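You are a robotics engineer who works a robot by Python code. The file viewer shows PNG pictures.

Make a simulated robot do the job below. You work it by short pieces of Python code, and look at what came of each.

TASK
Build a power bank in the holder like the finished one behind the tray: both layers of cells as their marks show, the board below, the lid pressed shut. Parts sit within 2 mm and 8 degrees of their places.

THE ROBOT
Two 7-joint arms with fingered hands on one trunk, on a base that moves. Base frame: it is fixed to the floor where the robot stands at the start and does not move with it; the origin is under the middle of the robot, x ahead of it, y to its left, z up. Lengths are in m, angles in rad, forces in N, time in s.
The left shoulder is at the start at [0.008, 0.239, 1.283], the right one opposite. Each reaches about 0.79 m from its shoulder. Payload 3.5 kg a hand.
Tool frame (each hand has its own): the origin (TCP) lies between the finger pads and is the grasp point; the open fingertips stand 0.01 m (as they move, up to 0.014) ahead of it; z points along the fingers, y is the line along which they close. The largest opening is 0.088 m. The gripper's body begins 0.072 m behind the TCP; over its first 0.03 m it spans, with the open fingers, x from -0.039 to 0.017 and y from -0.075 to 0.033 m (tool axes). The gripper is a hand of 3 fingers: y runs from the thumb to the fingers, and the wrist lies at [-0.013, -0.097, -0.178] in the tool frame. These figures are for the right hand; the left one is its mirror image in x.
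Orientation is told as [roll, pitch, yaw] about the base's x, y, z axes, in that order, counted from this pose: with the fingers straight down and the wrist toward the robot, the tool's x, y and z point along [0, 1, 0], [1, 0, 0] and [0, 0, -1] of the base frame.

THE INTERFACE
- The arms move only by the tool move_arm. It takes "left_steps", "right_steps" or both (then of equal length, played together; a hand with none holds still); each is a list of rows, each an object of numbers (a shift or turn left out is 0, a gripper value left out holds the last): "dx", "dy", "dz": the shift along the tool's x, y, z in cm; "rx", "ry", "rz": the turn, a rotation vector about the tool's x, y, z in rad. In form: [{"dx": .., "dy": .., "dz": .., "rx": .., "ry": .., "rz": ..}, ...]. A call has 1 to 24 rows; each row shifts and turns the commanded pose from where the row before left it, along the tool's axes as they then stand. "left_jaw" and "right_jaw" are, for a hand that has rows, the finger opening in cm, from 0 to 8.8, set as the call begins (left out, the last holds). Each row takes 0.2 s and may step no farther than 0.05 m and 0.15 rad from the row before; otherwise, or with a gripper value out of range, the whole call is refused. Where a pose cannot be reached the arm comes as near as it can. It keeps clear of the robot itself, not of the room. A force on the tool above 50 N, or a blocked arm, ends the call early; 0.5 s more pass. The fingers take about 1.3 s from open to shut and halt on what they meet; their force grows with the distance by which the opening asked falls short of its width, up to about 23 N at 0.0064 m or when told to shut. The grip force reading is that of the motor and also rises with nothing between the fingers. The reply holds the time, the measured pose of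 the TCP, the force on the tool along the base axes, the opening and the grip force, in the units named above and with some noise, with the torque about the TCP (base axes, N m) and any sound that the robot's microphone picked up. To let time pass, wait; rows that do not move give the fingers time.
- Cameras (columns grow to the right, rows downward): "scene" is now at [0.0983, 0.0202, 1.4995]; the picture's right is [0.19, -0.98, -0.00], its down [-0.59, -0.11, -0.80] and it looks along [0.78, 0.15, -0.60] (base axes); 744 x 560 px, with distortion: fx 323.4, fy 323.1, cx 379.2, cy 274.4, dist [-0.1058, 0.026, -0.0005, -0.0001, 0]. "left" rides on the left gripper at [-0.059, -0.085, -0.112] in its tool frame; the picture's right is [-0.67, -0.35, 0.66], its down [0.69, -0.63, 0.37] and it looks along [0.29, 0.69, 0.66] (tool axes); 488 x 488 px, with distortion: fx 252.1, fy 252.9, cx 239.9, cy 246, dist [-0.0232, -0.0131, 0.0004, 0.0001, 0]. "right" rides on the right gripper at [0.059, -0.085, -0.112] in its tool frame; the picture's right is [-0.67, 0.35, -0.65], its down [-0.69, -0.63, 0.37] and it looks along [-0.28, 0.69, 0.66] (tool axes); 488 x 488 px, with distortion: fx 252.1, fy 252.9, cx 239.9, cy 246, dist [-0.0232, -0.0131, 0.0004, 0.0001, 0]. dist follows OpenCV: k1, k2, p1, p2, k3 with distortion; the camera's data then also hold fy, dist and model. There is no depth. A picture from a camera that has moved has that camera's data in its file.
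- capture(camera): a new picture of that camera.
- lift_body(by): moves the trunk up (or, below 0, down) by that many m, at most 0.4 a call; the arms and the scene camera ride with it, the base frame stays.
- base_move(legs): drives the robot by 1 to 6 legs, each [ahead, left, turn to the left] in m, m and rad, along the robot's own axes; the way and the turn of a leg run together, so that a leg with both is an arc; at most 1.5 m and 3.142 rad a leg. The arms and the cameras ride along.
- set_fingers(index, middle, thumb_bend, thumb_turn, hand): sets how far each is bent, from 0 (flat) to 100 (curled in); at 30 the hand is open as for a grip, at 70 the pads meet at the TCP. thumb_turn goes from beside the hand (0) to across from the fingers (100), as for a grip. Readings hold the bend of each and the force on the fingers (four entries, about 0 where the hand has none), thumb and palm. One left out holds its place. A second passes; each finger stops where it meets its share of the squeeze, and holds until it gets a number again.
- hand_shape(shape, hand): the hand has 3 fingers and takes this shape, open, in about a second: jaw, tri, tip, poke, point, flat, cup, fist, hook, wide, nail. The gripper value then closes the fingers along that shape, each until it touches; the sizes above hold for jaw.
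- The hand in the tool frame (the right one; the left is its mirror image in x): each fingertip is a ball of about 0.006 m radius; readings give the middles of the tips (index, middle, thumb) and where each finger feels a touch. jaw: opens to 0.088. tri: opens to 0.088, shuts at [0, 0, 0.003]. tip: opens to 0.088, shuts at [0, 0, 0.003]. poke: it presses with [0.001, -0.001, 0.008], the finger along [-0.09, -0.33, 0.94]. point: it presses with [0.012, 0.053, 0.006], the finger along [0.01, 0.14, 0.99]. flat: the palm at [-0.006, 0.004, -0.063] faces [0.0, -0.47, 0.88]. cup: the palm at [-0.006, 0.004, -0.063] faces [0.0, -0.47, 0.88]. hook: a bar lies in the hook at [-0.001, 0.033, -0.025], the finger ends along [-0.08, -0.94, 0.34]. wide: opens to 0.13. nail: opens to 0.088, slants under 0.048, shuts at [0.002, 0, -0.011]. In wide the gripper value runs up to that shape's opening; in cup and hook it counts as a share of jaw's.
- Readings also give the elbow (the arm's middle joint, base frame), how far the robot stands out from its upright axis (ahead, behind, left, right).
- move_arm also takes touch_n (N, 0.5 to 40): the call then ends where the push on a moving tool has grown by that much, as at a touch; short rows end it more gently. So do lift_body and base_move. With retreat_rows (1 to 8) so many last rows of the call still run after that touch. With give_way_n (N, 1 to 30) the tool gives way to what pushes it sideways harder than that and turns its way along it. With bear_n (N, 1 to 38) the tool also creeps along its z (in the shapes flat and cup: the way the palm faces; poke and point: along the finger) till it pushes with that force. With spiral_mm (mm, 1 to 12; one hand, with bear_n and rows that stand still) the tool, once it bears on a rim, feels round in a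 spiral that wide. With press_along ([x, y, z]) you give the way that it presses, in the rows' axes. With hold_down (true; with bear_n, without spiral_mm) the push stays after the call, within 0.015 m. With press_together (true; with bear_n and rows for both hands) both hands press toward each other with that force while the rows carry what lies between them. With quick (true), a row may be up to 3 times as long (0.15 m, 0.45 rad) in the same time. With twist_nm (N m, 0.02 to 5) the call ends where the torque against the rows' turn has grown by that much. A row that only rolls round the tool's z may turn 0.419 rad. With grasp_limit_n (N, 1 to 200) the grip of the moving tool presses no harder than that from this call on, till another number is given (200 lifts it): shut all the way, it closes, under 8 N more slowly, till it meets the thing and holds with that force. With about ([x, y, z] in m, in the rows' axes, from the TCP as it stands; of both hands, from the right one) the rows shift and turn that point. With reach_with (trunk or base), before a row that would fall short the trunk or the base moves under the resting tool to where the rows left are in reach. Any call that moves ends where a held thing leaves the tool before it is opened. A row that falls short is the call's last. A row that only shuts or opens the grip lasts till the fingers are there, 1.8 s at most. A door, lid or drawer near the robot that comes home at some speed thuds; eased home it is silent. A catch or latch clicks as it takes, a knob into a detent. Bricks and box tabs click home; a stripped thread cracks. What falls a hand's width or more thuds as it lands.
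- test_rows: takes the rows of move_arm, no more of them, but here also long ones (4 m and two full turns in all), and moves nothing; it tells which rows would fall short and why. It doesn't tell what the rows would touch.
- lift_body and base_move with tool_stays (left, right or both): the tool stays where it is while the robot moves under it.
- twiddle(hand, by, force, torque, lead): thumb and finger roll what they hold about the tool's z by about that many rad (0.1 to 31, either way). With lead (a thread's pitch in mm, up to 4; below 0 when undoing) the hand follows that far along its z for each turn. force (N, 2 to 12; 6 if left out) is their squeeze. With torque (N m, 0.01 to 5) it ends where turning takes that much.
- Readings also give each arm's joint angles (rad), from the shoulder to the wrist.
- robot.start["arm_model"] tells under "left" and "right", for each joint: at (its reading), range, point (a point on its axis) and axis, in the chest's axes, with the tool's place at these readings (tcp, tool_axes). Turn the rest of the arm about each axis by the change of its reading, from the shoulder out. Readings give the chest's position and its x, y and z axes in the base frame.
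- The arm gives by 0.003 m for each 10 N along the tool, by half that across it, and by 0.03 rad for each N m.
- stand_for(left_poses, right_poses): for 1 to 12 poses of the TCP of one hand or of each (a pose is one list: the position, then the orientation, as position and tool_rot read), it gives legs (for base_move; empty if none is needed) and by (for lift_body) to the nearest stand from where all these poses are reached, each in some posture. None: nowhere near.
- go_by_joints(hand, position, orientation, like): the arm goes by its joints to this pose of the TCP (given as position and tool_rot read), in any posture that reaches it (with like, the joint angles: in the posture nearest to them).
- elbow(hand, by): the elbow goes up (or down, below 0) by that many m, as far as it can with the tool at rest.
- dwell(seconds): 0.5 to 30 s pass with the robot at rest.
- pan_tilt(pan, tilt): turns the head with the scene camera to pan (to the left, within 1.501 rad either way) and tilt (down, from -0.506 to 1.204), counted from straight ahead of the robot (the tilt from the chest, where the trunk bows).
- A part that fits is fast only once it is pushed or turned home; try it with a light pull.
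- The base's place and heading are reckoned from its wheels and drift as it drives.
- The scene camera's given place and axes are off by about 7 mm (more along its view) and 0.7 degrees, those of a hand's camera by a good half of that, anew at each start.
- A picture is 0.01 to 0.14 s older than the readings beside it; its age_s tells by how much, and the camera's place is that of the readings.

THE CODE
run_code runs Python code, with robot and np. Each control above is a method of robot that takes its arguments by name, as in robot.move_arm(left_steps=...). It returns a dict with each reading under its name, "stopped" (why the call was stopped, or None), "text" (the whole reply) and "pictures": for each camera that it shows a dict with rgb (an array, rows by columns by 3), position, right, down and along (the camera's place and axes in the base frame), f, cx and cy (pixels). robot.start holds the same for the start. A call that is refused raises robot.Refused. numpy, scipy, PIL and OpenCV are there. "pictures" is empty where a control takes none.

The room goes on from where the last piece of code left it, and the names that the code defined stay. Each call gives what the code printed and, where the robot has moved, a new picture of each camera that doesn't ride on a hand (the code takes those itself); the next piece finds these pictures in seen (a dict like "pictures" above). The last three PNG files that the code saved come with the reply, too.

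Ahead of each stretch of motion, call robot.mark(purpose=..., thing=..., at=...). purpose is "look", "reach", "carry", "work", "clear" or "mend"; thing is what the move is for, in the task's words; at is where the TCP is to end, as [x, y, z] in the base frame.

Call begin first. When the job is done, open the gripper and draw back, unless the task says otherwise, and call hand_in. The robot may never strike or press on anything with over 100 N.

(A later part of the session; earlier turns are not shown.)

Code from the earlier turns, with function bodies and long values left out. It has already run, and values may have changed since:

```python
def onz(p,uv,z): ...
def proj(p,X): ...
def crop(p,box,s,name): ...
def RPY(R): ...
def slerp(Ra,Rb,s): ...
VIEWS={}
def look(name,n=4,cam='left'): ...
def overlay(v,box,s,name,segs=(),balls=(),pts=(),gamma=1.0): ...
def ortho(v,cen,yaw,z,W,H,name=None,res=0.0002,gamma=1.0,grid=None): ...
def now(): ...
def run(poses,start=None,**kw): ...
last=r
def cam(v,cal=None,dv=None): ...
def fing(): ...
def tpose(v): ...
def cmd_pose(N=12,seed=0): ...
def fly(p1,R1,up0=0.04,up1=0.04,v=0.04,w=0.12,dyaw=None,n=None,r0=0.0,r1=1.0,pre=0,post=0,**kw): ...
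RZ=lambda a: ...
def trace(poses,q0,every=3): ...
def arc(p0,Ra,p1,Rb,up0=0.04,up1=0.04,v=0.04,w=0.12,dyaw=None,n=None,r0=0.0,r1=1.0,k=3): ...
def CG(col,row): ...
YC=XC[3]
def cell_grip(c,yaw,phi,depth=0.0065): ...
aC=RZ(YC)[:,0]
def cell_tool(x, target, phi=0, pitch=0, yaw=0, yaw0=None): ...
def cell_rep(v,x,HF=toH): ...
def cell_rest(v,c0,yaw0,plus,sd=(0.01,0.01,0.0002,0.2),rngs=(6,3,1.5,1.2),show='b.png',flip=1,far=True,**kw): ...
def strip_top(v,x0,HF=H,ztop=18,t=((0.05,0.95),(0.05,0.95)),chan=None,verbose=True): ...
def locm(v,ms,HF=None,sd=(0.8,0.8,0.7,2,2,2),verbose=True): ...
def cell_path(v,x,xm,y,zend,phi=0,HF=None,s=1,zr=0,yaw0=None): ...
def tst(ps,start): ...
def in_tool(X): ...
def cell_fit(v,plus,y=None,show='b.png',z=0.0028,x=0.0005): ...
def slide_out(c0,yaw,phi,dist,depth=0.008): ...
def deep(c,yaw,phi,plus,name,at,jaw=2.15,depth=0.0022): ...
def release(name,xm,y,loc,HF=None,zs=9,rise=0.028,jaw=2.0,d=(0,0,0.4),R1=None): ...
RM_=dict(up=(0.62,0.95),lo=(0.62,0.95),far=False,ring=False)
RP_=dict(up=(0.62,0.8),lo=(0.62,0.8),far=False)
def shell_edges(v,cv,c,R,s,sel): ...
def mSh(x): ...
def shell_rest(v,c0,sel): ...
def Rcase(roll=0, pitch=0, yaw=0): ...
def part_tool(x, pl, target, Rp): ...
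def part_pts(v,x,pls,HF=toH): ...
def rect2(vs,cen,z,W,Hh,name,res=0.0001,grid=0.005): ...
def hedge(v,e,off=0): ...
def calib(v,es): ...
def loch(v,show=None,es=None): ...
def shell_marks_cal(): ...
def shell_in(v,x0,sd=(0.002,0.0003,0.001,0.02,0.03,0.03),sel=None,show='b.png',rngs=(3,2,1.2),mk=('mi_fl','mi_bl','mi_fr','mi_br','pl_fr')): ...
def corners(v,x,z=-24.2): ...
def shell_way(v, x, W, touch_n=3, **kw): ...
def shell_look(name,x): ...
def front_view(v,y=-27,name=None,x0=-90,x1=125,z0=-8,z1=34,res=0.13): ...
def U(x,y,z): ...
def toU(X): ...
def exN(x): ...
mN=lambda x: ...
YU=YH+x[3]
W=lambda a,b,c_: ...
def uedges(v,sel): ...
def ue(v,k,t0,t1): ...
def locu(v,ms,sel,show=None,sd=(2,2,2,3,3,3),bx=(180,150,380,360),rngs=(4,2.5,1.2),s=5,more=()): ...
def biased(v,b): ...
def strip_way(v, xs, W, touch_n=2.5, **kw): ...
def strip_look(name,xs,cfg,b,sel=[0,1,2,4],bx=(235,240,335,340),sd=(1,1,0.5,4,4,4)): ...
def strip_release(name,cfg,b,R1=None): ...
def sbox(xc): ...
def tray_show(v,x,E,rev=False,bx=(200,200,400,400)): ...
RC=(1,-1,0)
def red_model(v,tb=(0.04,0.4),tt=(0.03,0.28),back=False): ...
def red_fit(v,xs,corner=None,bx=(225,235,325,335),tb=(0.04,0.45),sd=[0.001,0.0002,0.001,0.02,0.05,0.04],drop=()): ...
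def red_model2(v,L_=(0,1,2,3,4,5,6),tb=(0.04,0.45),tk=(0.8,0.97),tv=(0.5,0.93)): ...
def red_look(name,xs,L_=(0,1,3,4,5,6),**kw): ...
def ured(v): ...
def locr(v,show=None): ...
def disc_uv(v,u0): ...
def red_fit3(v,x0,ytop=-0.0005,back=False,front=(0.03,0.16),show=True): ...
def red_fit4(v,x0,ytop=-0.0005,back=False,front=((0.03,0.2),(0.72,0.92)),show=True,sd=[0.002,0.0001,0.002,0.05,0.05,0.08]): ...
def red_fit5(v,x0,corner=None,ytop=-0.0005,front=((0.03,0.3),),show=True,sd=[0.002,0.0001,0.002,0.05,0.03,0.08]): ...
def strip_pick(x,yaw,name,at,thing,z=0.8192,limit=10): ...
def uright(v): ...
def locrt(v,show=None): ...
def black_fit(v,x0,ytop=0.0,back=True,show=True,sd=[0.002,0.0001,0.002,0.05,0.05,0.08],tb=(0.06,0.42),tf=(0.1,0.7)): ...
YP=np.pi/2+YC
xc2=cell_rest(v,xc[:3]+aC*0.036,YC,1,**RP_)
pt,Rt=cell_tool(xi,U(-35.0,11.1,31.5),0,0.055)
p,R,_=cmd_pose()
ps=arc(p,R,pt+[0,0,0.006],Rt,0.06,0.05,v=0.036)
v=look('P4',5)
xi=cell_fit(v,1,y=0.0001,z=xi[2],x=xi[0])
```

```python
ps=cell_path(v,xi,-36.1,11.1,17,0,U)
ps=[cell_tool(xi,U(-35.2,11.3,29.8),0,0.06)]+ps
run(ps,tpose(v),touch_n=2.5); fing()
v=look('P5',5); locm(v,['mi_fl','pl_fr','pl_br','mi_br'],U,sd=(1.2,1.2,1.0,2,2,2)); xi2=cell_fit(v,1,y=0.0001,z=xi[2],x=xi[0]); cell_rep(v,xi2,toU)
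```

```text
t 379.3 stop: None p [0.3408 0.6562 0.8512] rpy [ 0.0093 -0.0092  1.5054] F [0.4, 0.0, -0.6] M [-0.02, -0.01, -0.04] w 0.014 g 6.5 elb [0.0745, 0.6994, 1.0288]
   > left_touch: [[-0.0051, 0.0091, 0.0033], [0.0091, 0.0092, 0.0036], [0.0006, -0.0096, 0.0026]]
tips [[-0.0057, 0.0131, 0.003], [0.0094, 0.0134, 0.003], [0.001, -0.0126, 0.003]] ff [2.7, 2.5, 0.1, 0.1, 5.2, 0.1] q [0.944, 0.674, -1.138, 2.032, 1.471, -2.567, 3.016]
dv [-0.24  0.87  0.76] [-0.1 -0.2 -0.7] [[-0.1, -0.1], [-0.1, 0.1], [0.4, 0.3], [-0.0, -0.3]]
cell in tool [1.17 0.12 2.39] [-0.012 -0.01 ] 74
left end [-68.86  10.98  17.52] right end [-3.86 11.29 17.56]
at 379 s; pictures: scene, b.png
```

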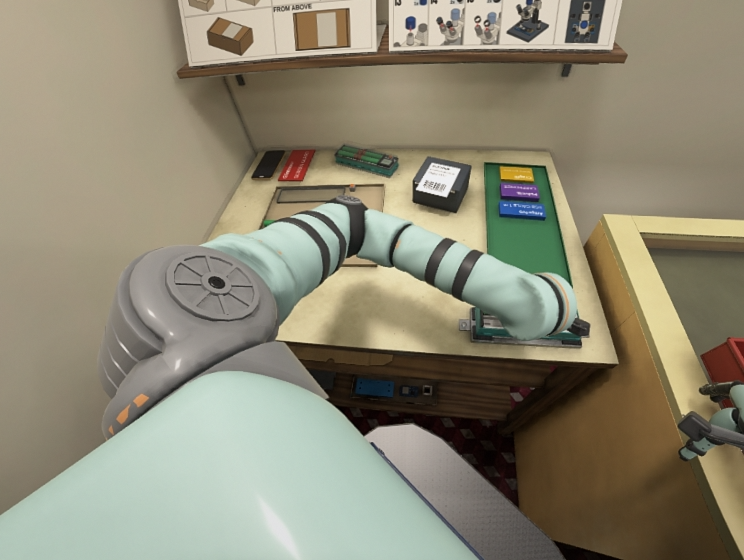

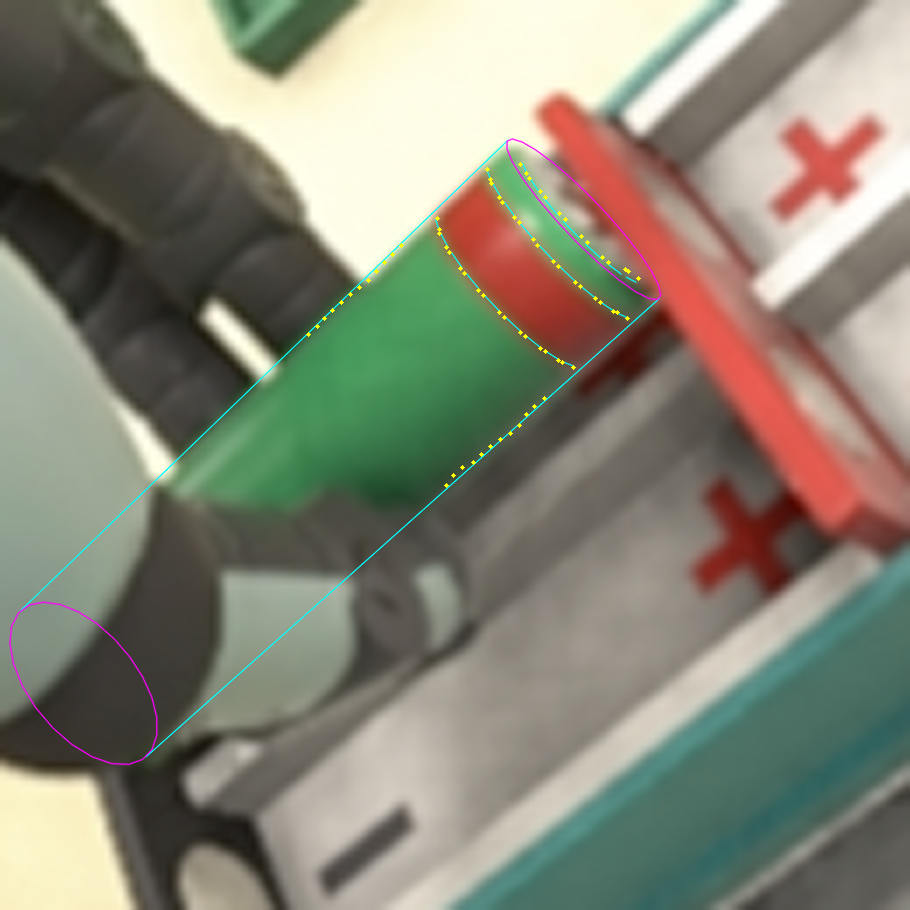

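```python
v=release('P6',-36.0,11.1,['mi_fl','pl_fr','pl_br','mi_br'],HF=U,d=(0,0,-0.5))
```

```text
t 382.6 stop: None p [0.3398 0.6558 0.8775] rpy [ 0.0112 -0.0041  1.5049] F [0.3, -0.9, -0.9] M [0.03, 0.01, 0.0] w 0.0199 g 0.1 elb [0.0996, 0.4993, 0.8924]
dv [-0.43  2.12  1.19] [ 0.1 -0.2 -0.2] [[-0.1, -0.1], [0.0, 0.1], [0.1, 0.2], [-0.1, -0.3]]
at 383 s; pictures: scene, a.png
```

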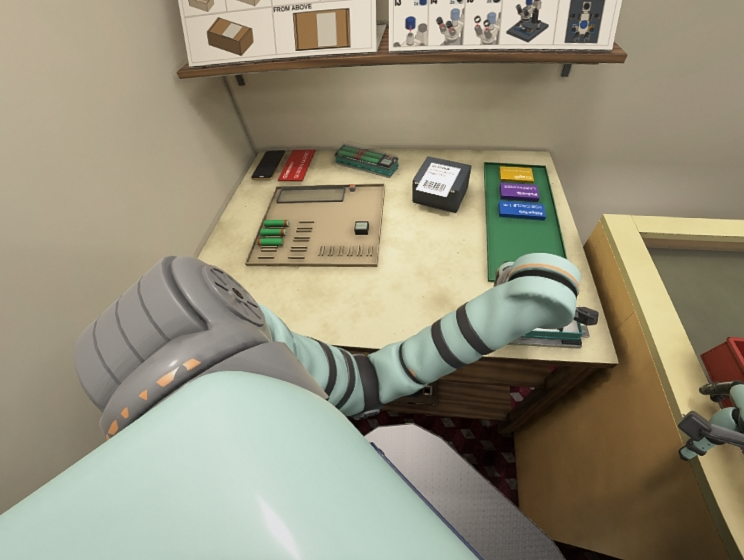

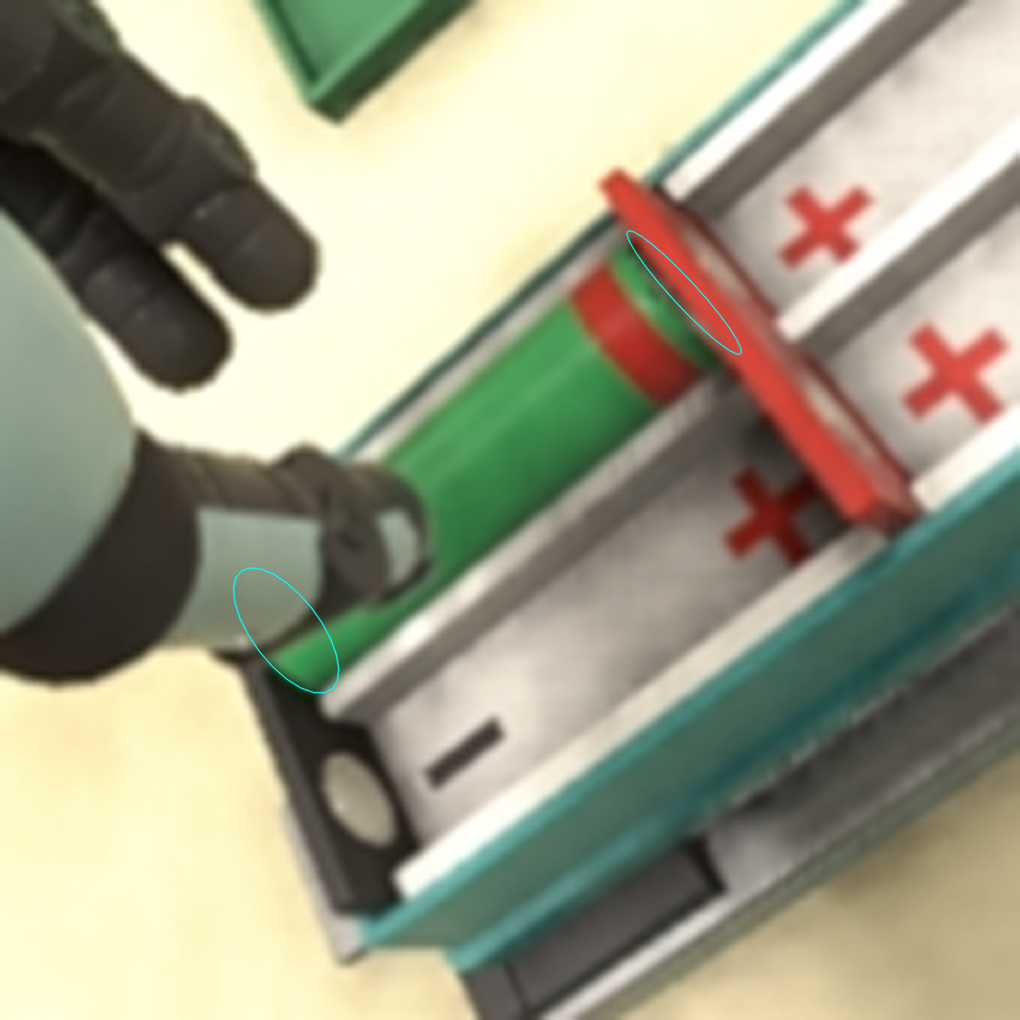

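```python
def to_cell(c0,yaw,name,plus,flip=1,up1=0.06,phi=0):
    p1,R1=cell_grip(c0,yaw,phi,depth=0.0225); p,R,_=cmd_pose(); ps=arc(p,R,p1,R1,0.02,up1); t=tst(ps,(p,R)); print(len(ps),t); trace(ps,np.array(last['left_joint angles']),every=4)
    assert 'every row' in t[2]
    robot.mark(purpose='reach',thing='cell',at=np.round(cell_grip(c0,yaw,phi,depth=0.008)[0],4).tolist())
    run(ps,(p,R),left_jaw=2.3)
    v=look(name,4); xc=cell_rest(v,c0,YC,plus,flip=flip,**(RP_ if plus*flip>0 else RM_)); print((xc[:3]-c0)*1000); return xc
xc=to_cell(CG(1,3)+[-0.001,0.0005,0],YP,'Q1',1)
```

```text
18 (np.float64(0.002), np.float64(3.93), 'every row is in reach')
0 [ 0.39  0.   -0.38  2.07  0.54 -2.62  1.95] 0.0 0.0 elb [0.09 0.5  0.89] wr [0.32 0.56 1.06]
4 [ 0.23  0.24 -0.12  2.3   0.74 -2.54  1.77] 0.0 0.0 elb [0.01 0.53 0.89] wr [0.21 0.62 1.07]
8 [-0.03  0.56  0.27  2.28  0.93 -2.11  1.44] 0.0 0.0 elb [-0.12  0.54  0.92] wr [0.07 0.7  1.06]
12 [-0.2   0.69  0.6   1.96  1.03 -1.65  0.95] 0.0 0.0 elb [-0.18  0.53  0.96] wr [-0.07  0.78  1.05]
16 [-0.17  0.78  0.73  1.5   1.09 -1.34  0.5 ] 0.0 0.0 elb [-0.19  0.56  0.98] wr [-0.17  0.84  1.02]
17 [-0.16  0.78  0.72  1.46  1.08 -1.31  0.46] 0.0 0.0 elb [-0.19  0.56  0.98] wr [-0.18  0.84  1.01]
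t 387.3 stop: None p [-0.1621  0.9398  0.8303] rpy [-0.0023  0.0051  1.5375] F [-0.2, 0.6, -0.3] M [0.0, 0.0, 0.03] w 0.0218 g 0.1 elb [-0.2001, 0.5546, 0.9848]
cell [-0.1626  0.9385  0.8102 -0.0468] 72
[-1.6178  0.7321 -0.1627]
at 387 s; pictures: scene, b.png
```

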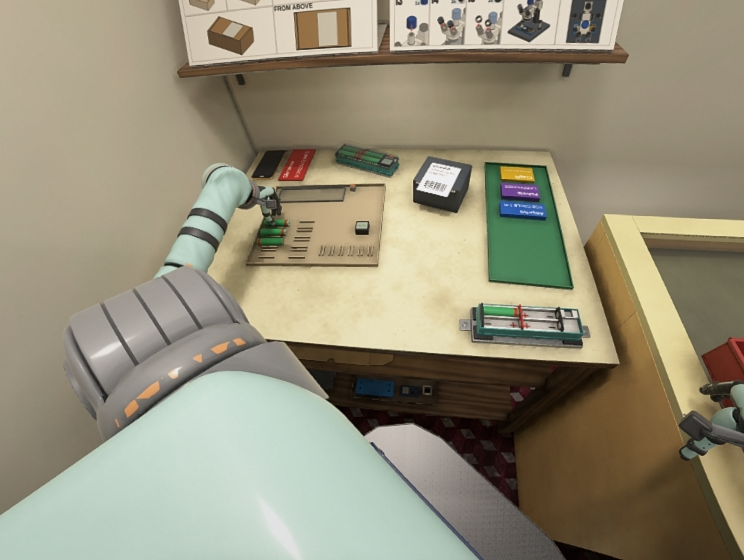

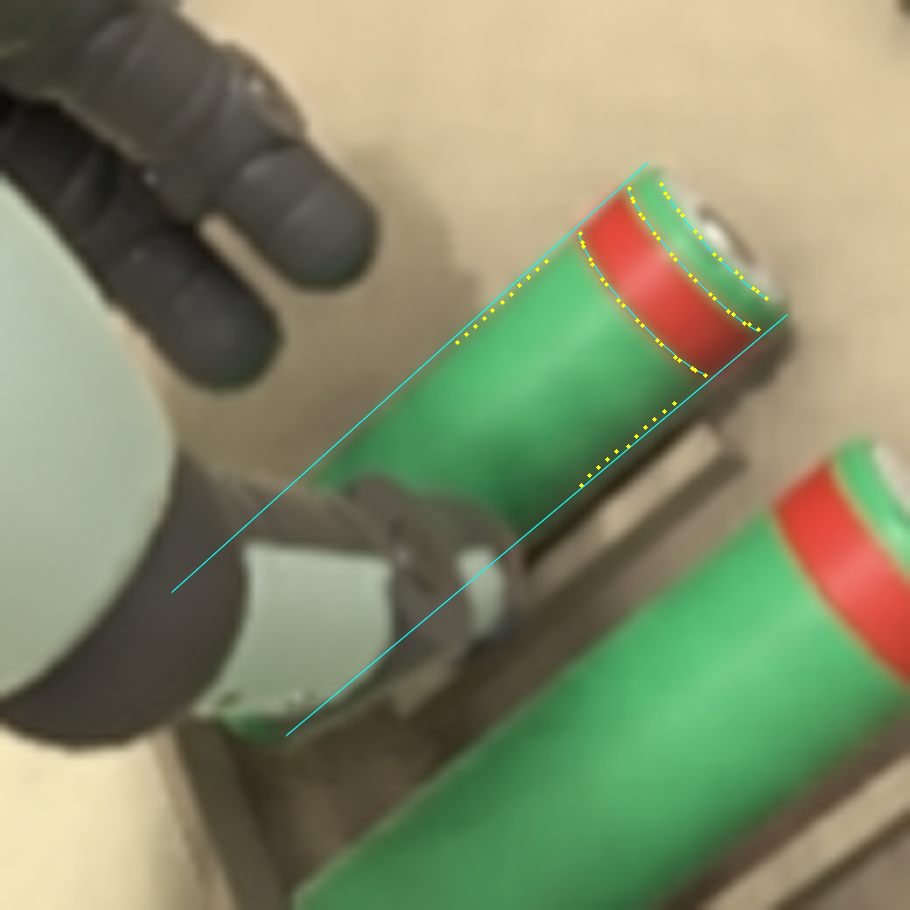

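```python
slide_out(xc[:3],YP,0,0.038)
v=look('Q2',4); xc2=cell_rest(v,xc[:3]+aC*0.038,YC,1,**RP_); print(in_tool(xc2[:3])); ortho(v,xc2[:2],YC,0.807,0.12,0.08,'a.png',res=0.000125,grid=0.01);
```

```text
t 388.5 stop: None p [-0.1621  0.9391  0.8176] rpy [-0.0034  0.0076  1.5388] F [0.5, 1.0, 0.8] M [-0.02, 0.0, 0.0] w 0.0218 g 0.0 elb [-0.1957, 0.5527, 0.9769]
tips [[-0.0053, 0.0181, 0.0035], [0.0089, 0.0168, 0.0035], [0.0001, -0.0179, 0.0033]] ff [0.0, 0.1, 0.1, 0.1, 0.3, 0.0] q [-0.178, 0.784, 0.688, 1.456, 1.073, -1.267, 0.471]
[ 0.43 -0.59  7.37]
t 390.0 stop: None p [-0.162   0.9384  0.8184] rpy [-0.0055  0.0077  1.5386] F [-1.3, -0.4, 1.7] M [0.02, 0.06, 0.01] w 0.0112 g 5.1 elb [-0.1957, 0.5527, 0.9769]
   > left_mean force: [-0.17, -0.69, 0.68]
   > left_touch: [[-0.0052, 0.0084, 0.0056], [0.0075, 0.0086, 0.0075], [-0.0005, -0.0093, 0.0041]]
tips [[-0.0049, 0.0118, 0.0029], [0.0096, 0.0137, 0.0038], [0.0004, -0.0129, 0.003]] ff [2.9, 3.3, 0.0, 0.1, 6.3, 0.0] q [-0.178, 0.784, 0.688, 1.456, 1.075, -1.269, 0.473]
t 391.3 stop: None p [-0.1238  0.9351  0.8189] rpy [-0.0019 -0.0021  1.5383] F [-1.0, -0.1, 0.8] M [0.01, 0.02, 0.03] w 0.0103 g 4.9 elb [-0.183, 0.5527, 0.9641]
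   > left_touch: [[-0.0045, 0.0091, 0.0045], [0.0087, 0.0086, 0.0052], [-0.0001, -0.0076, 0.0058]]
tips [[-0.0044, 0.0119, 0.0029], [0.0091, 0.0118, 0.0041], [-0.0005, -0.0127, 0.0031]] ff [2.7, 2.1, 0.0, 0.0, 4.3, 0.0] q [-0.143, 0.74, 0.648, 1.553, 1.0, -1.328, 0.585]
cell [-0.1247  0.9354  0.81    0.0093] 74
[0.93 0.24 8.88]
at 391 s; pictures: scene, b.png, a.png
```

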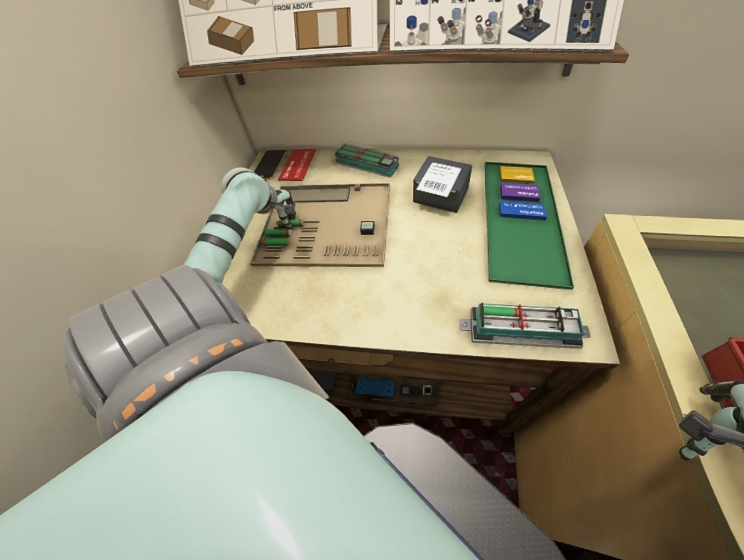

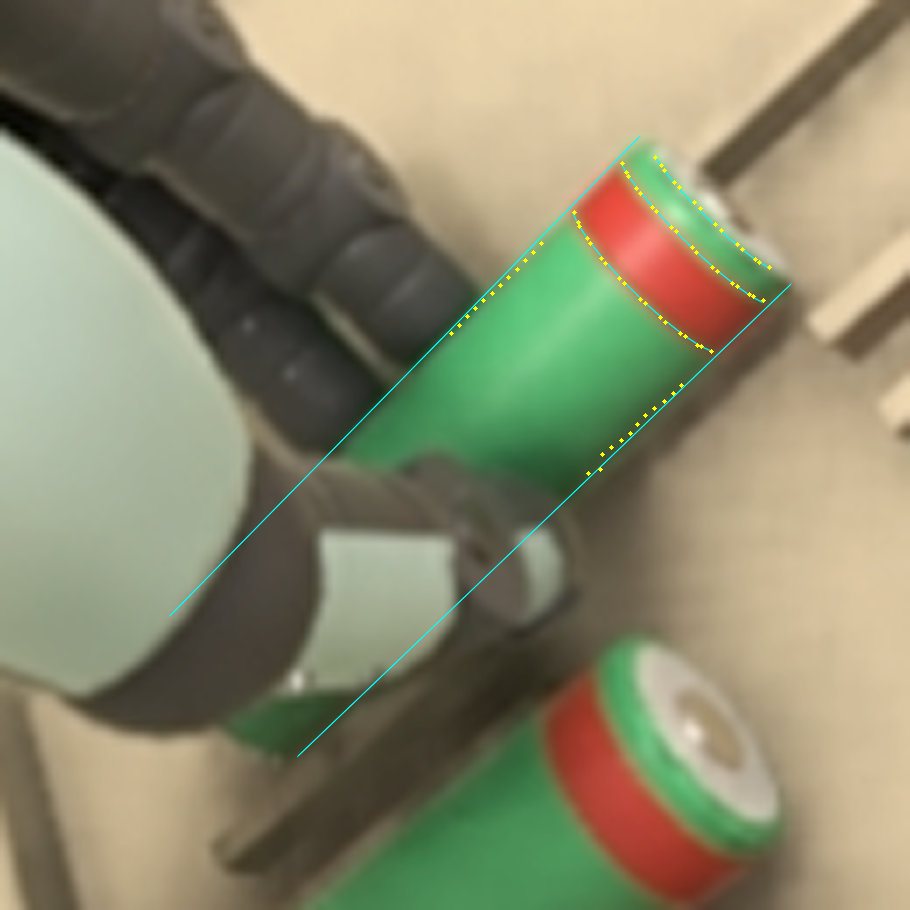

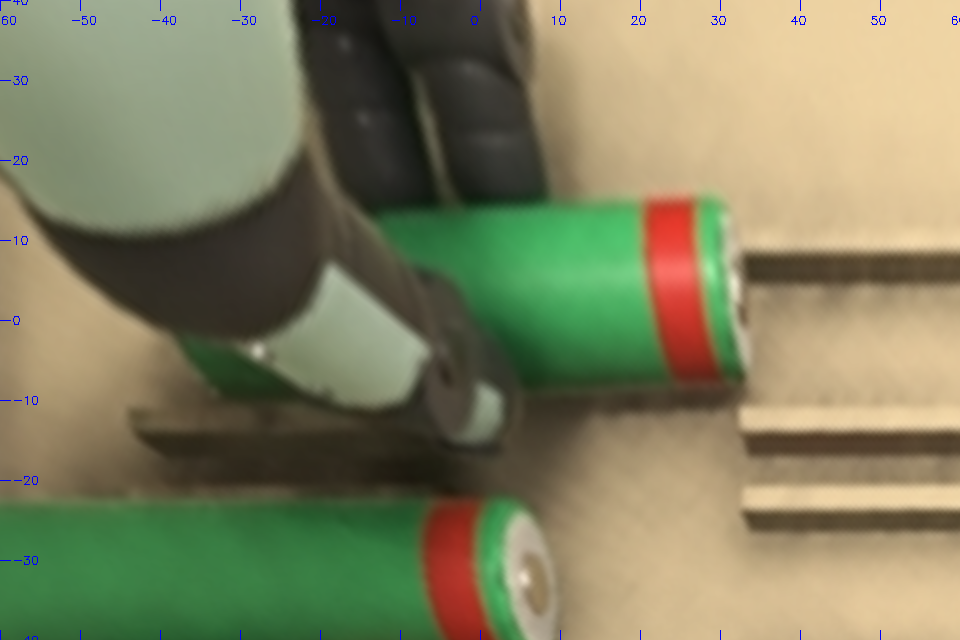

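```python
v=look('Q3',5); s=look('Q3s',4,'scene')
from PIL import Image
Image.fromarray(np.clip(v['rgb'],0,255).astype(np.uint8)).resize((976,976),Image.LANCZOS).save('a.png')
Image.fromarray(np.clip(s['rgb'],0,255).astype(np.uint8)).resize((1488,1120),Image.LANCZOS).save('b.png')
print(now(), RPY(now()[1]))
```

```text
(array([-0.1238,  0.9351,  0.8189]), array([[-0.9995,  0.0325,  0.002 ],
       [ 0.0325,  0.9995,  0.002 ],
       [-0.0019,  0.0021, -1.    ]])) [-0.0019 -0.0021  1.5383]
at 391 s; pictures: a.png, b.png
```

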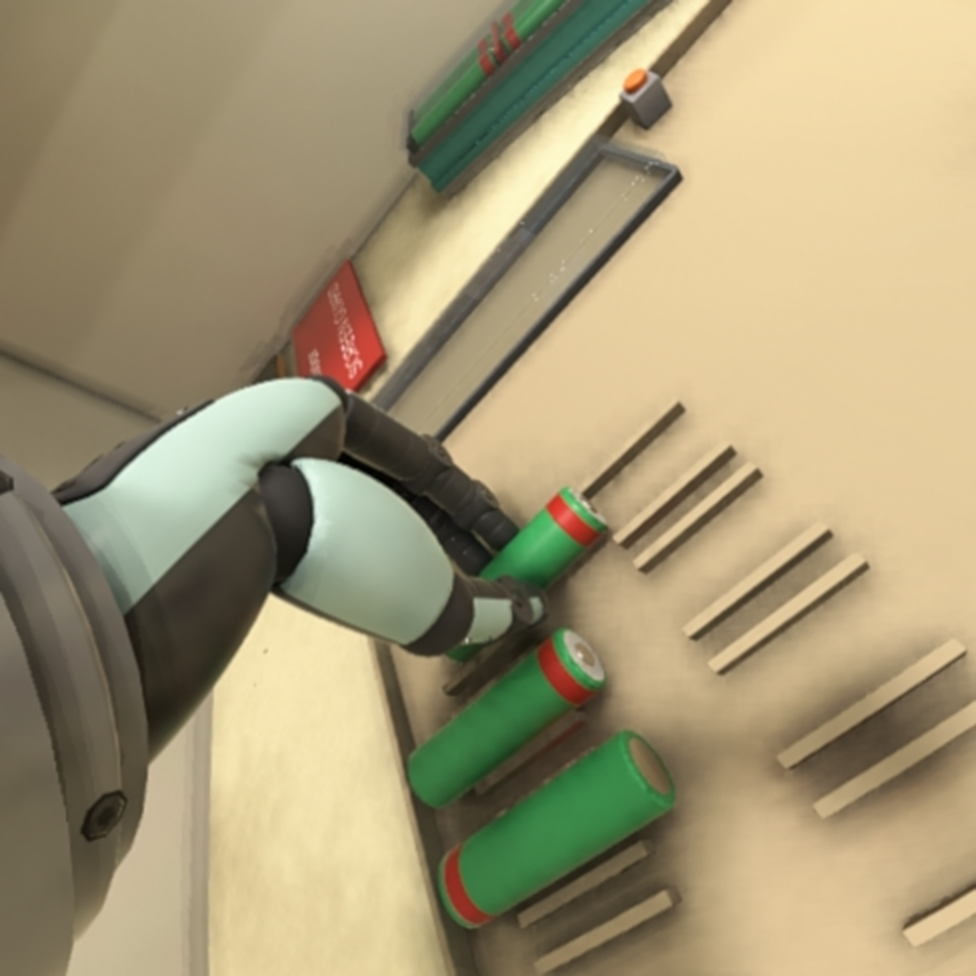

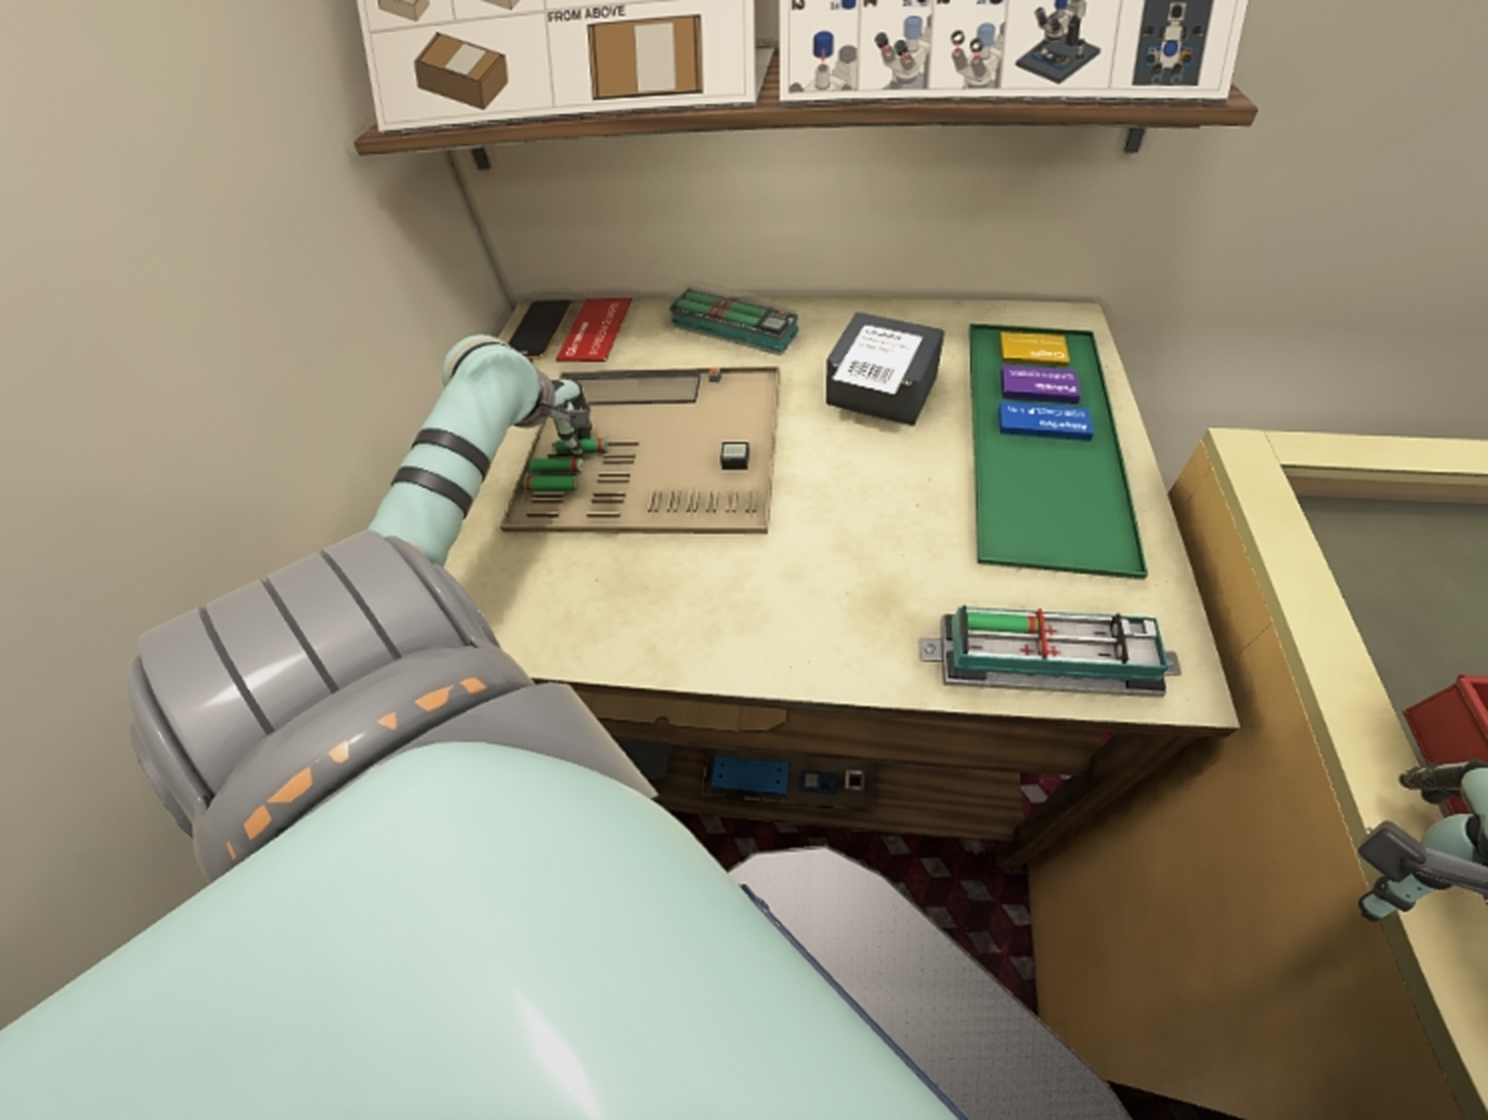

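```python
print(last['text'])
overlay(VIEWS['Q3'],(220,190,400,350),6,'a.png')
overlay(VIEWS['Q3s'],(245,195,335,270),12,'b.png')
```

```text
time_s: 391.3
left_position: [-0.1215, 0.9351, 0.8189]
left_tool_rot: [-0.002, -0.003, 1.538]
left_wrist_force: [-1.0, -0.1, 0.8]
left_moment: [0.01, 0.02, 0.03]
left_gripper_width: 0.0103
left_grip_force: 4.9
left_shape: jaw
left_bend: [64.0, 64.0, 66.0, 100.0]
left_finger forces: [2.7, 2.1, 0.0, 0.0, 4.3, 0.0]
left_fingertips: [[-0.0044, 0.0119, 0.0029], [0.0091, 0.0118, 0.0041], [-0.0005, -0.0127, 0.0031]]
left_touch: [[-0.0045, 0.0091, 0.0045], [0.0087, 0.0086, 0.0052], [-0.0001, -0.0076, 0.0058]]
left_joint angles: [-0.143, 0.74, 0.648, 1.553, 1.0, -1.328, 0.585]
left_elbow: [-0.183, 0.5527, 0.9641]
right_position: [0.5457, 0.4395, 0.9257]
right_tool_rot: [-0.002, -0.001, 0.819]
right_wrist_force: [0.8, -1.1, -0.2]
right_moment: [0.04, 0.04, 0.01]
right_gripper_width: 0.0876
right_grip_force: 0.1
right_shape: jaw
right_bend: [30.0, 30.0, 30.0, 97.0]
right_finger forces: [0.0, 0.1, 0.0, 0.0, 0.0, 0.1]
right_fingertips: [[0.0053, 0.0492, 0.0017], [-0.0086, 0.0505, 0.0036], [0.0001, -0.0502, 0.0013]]
right_joint angles: [0.394, 0.213, -0.278, 2.33, 1.019, -2.505, 1.431]
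right_elbow: [0.4667, 0.1653, 0.8984]
left joints allow a turn about the tool's z of: [1.571, -2.443]
trunk travel left (down, up): [-0.253, 0.201]
robot x, y, heading: [0.1517, 0.2433, 0.819]
stands out: [0.48, 0.242, 0.713, 0.348]
chest position: [0.1503, 0.2455, 1.1764]
chest axes: [[0.6787, 0.7261, -0.1099], [-0.7307, 0.6827, -0.0016], [0.0739, 0.0813, 0.9939]]
head pan, tilt: [0.798, 0.852]
at 391 s; pictures: a.png, b.png
```

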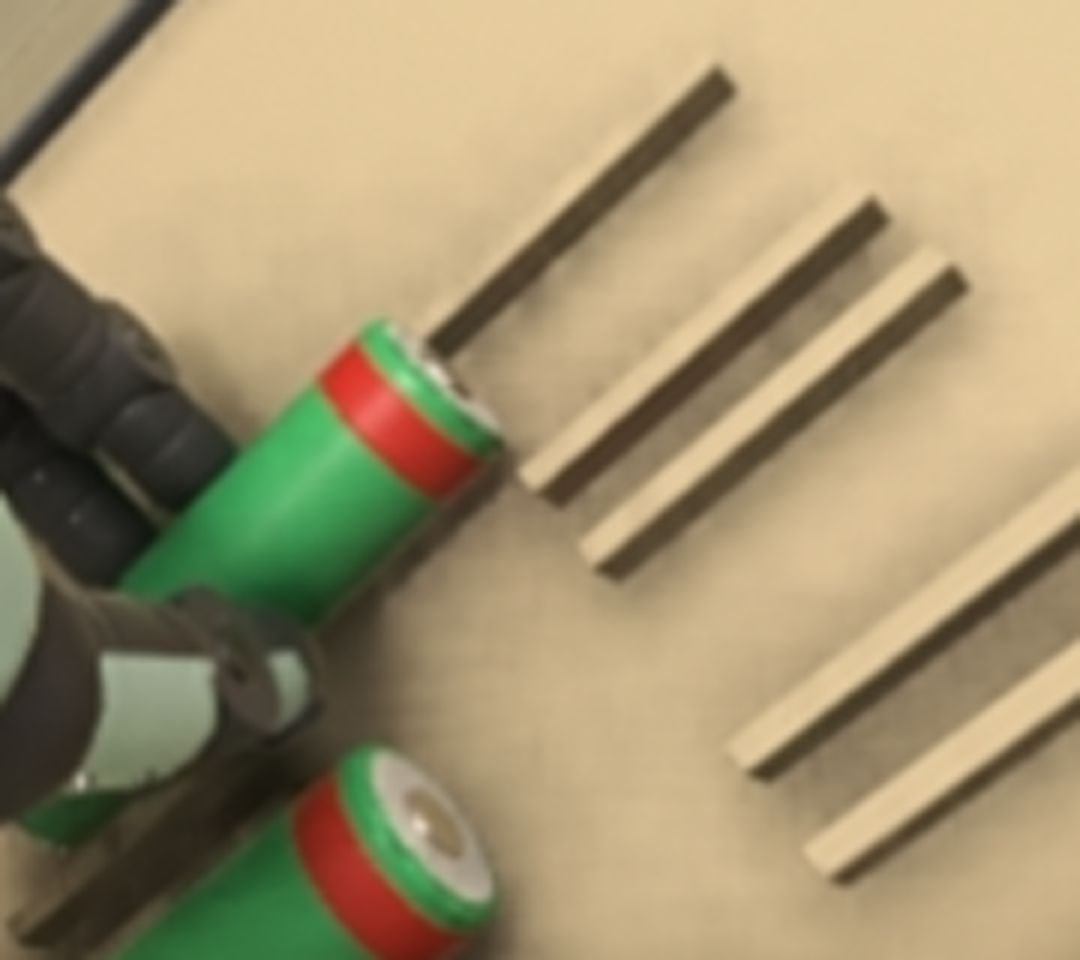

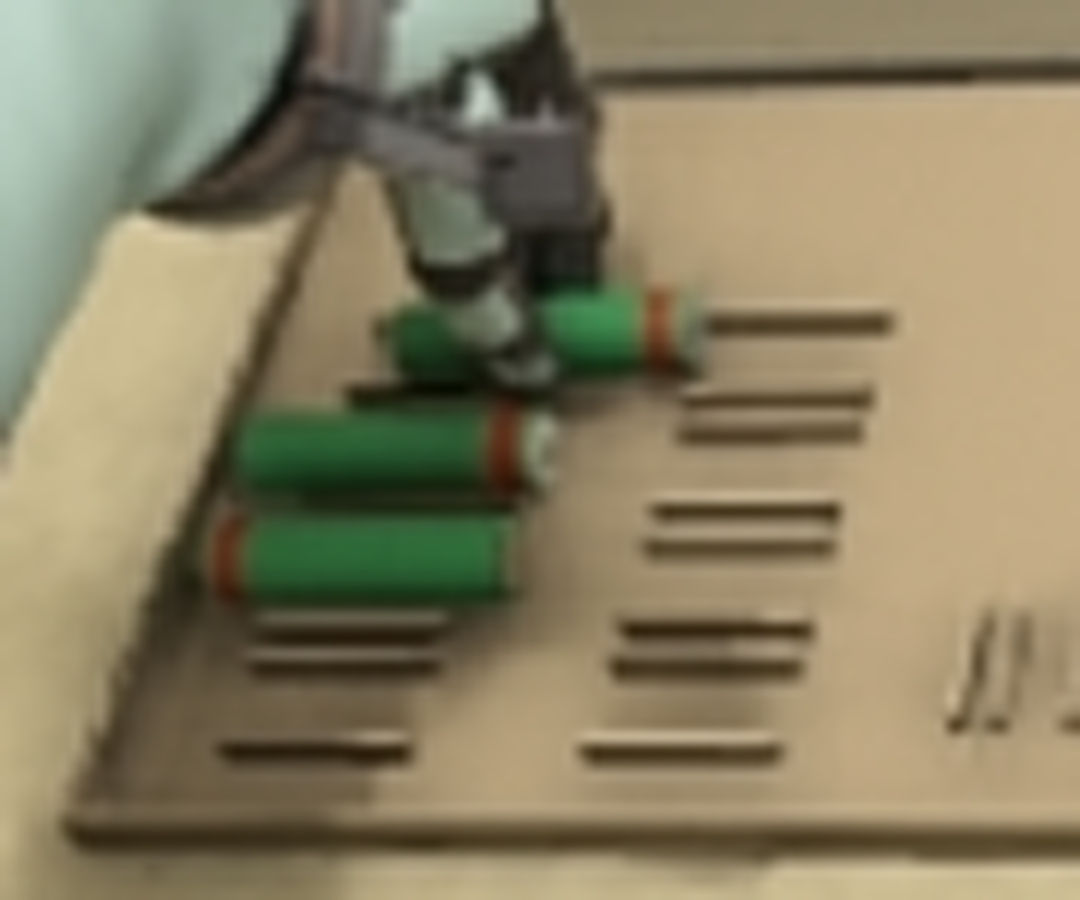

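```python
v=VIEWS['Q3'];cv=cam(v)
def px(x,y): return np.array([220+(x+0.5)/6-0.5,190+(y+0.5)/6-0.5])
RC=RZ(YC)
c0=xc2[:3]
def rel(X): return (RC.T@(X-c0)*1000).round(2)
# back rib right end: front-top corner, front-bottom corner
for nm,top,bot,back in [('back rib R',(718,63),(738,88),(700,52)),('front rib R',(873,196),(890,217),(855,180)),('front rib L',(538,491),(555,507),(517,471)),('row2 back R',(953,266),(969,287),(932,247)),('row2 back L',(600,567),(616,582),(580,547))]:
    B=onz(cv,px(*bot),0.801); 
    best=min(np.arange(0.802,0.812,0.0001),key=lambda z:np.linalg.norm(proj(cv,[B[0],B[1],z])[0]-px(*top)))
    print(nm,rel(B),'h',round((best-0.801)*1000,1),'back',rel(onz(cv,px(*back),best)))
xq=cell_rest(v,xc2[:3],YC,1,show='b.png',**RP_); print(rel(xq[:3]),xq[3]-YC)
ortho(v,c0[:2]+[0.02,-0.01],YC,0.805,0.16,0.1,'a.png',res=0.00015,grid=0.01)
```

```text
back rib R [72.7   9.24 -9.03] h 5.2 back [72.42 11.78 -3.83]
front rib R [ 72.7  -13.05  -9.03] h 4.6 back [ 72.67 -10.6   -4.43]
front rib L [ 32.14 -13.01  -9.03] h 4.0 back [32.07 -9.62 -5.03]
row2 back R [ 72.53 -23.2   -9.03] h 4.7 back [ 72.54 -20.61  -4.33]
row2 back L [ 32.48 -23.17  -9.03] h 3.9 back [ 32.53 -20.17  -5.13]
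cell [-0.1248  0.9355  0.8099  0.0101] 74
[-0.04  0.07 -0.16] 0.04500390244659981
at 391 s; pictures: b.png, a.png
```

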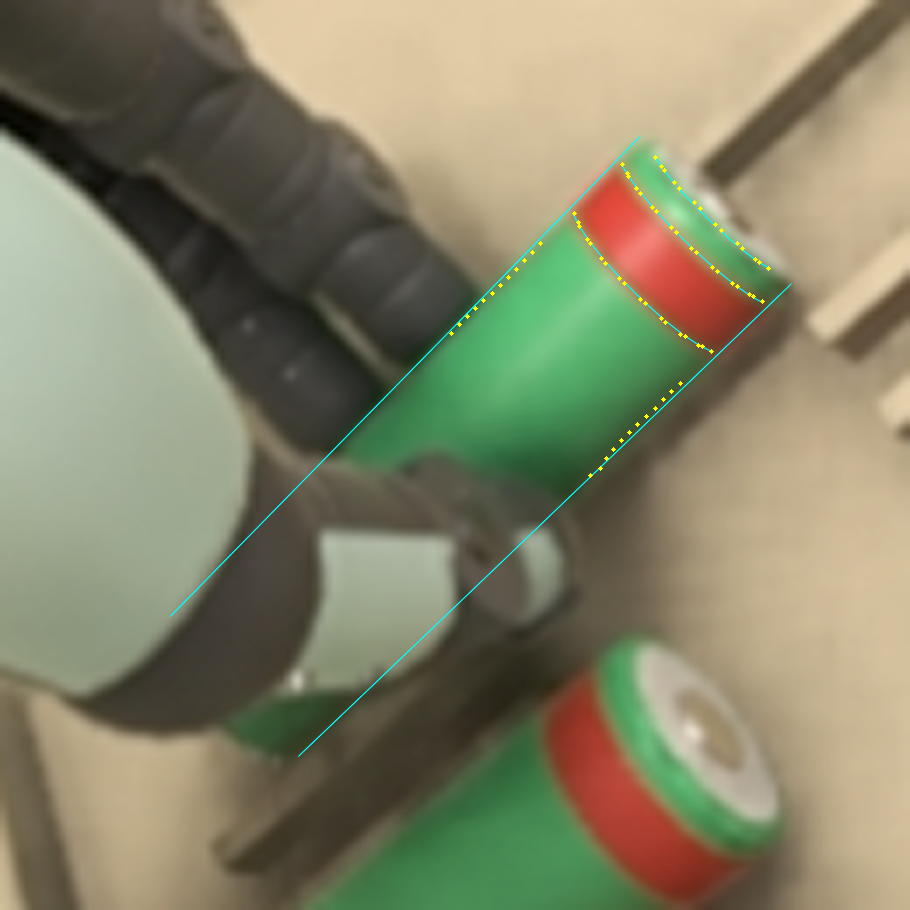

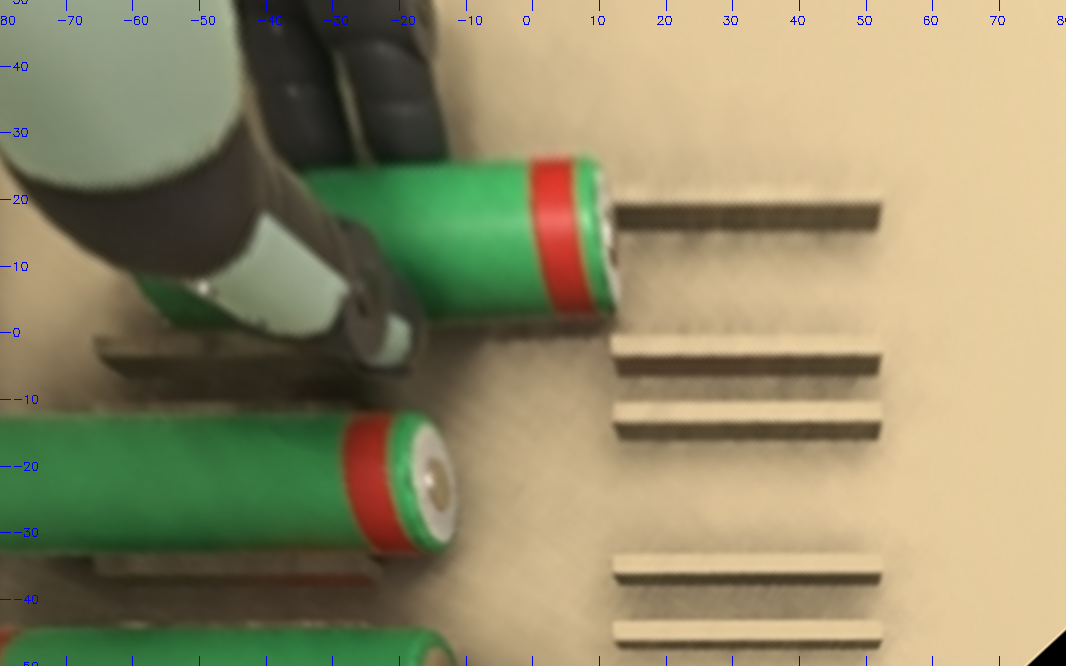

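```python
p,R=now(); pc,Rc,e=cmd_pose(); print((pc-p)*1000,RPY(Rc),e)
bC=RC[:,1]
robot.mark(purpose='work',thing='cell',at=(p+aC*0.015).round(4).tolist())
R1=RZ(-0.045)@R
ps=[(p+bC*-0.0004+aC*-0.0003,slerp(R,R1,0.6)),(p+bC*-0.0007,R1),(p+bC*-0.0007+aC*0.002,R1),(p+bC*-0.0007+aC*0.005,R1)]
run(ps,(p,R)); fing()
v=look('Q4',5)
xq=cell_rest(v,xc2[:3]+aC*0.005,YC,1,show=None,**RP_); print(rel(xq[:3]),xq[3]-YC)
ortho(v,c0[:2]+[0.02,-0.01],YC,0.805,0.16,0.1,'a.png',res=0.00015,grid=0.01)
```

```text
[1.8579 0.5558 0.7167] [-0.0006 -0.0007  1.5332] 0.3723690737089298
t 392.5 stop: None p [-0.1195  0.9361  0.8197] rpy [-0.0014  0.0012  1.4913] F [-2.0, -0.7, 0.9] M [0.02, 0.01, 0.01] w 0.0102 g 5.0 elb [-0.1862, 0.5553, 0.9669]
   > left_touch: [[-0.0054, 0.0092, 0.005], [0.0086, 0.0082, 0.0052], [-0.0003, -0.0078, 0.0052]]
tips [[-0.0037, 0.0129, 0.003], [0.0091, 0.0118, 0.0041], [-0.0005, -0.0127, 0.0031]] ff [2.8, 1.8, 0.0, 0.0, 4.9, 0.1] q [-0.143, 0.75, 0.639, 1.546, 1.035, -1.319, 0.538]
cell [-0.1208  0.9367  0.81    0.0062] 74
[ 3.93  1.39 -0.06] 0.04114804646980182
at 393 s; pictures: scene, a.png
```

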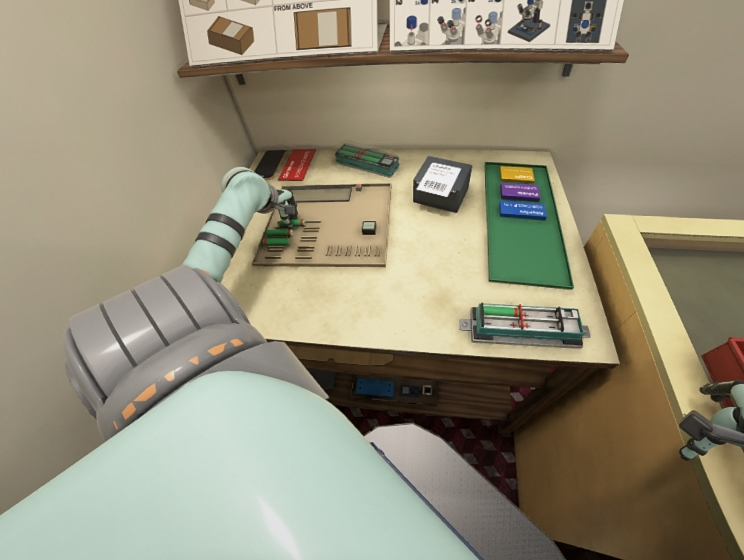

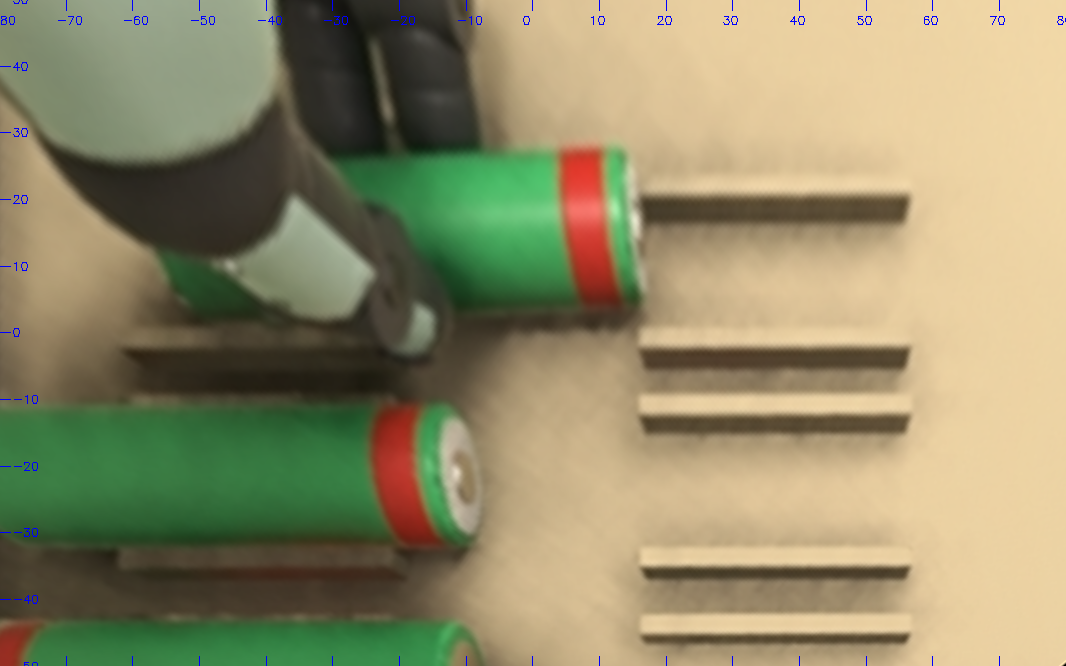

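```python
p,R=now(); pc,Rc,e=cmd_pose(); print((pc-p)*1000,RPY(Rc),e)
robot.mark(purpose='mend',thing='cell',at=(p-aC*0.002-bC*0.002).round(4).tolist())
ps=[(p+bC*-0.0005+aC*-0.003,R),(p+bC*-0.0016+aC*-0.004,R),(p+bC*-0.002+aC*-0.004,R)]
run(ps,(p,R)); fing()
v=look('Q5',5)
xq=cell_rest(v,xq[:3],YC,1,show=None,**RP_); print(rel(xq[:3]),xq[3]-YC)
ortho(v,c0[:2]+[0.02,-0.01],YC,0.805,0.16,0.1,'a.png',res=0.00015,grid=0.01)
```

```text
[ 2.5342 -1.4123 -0.0171] [ 0.0007 -0.0017  1.4884] 0.3247970620338195
t 393.3 stop: None p [-0.1222  0.9342  0.8189] rpy [-0.0031  0.0009  1.4914] F [0.0, 0.0, 1.7] M [0.0, -0.02, 0.02] w 0.0103 g 4.5 elb [-0.1836, 0.5546, 0.9711]
   > left_touch: [[-0.0054, 0.0093, 0.0052], [0.0085, 0.0085, 0.0051], [-0.0001, -0.0081, 0.0047]]
tips [[-0.0037, 0.0129, 0.003], [0.0099, 0.012, 0.0026], [-0.0005, -0.0127, 0.0031]] ff [3.3, 2.0, 0.0, 0.0, 4.6, 0.0] q [-0.154, 0.752, 0.646, 1.545, 1.042, -1.311, 0.525]
cell [-0.123   0.9345  0.8099 -0.0139] 74
[ 1.73 -0.82 -0.18] 0.020981512731722843
at 393 s; pictures: scene, a.png
```

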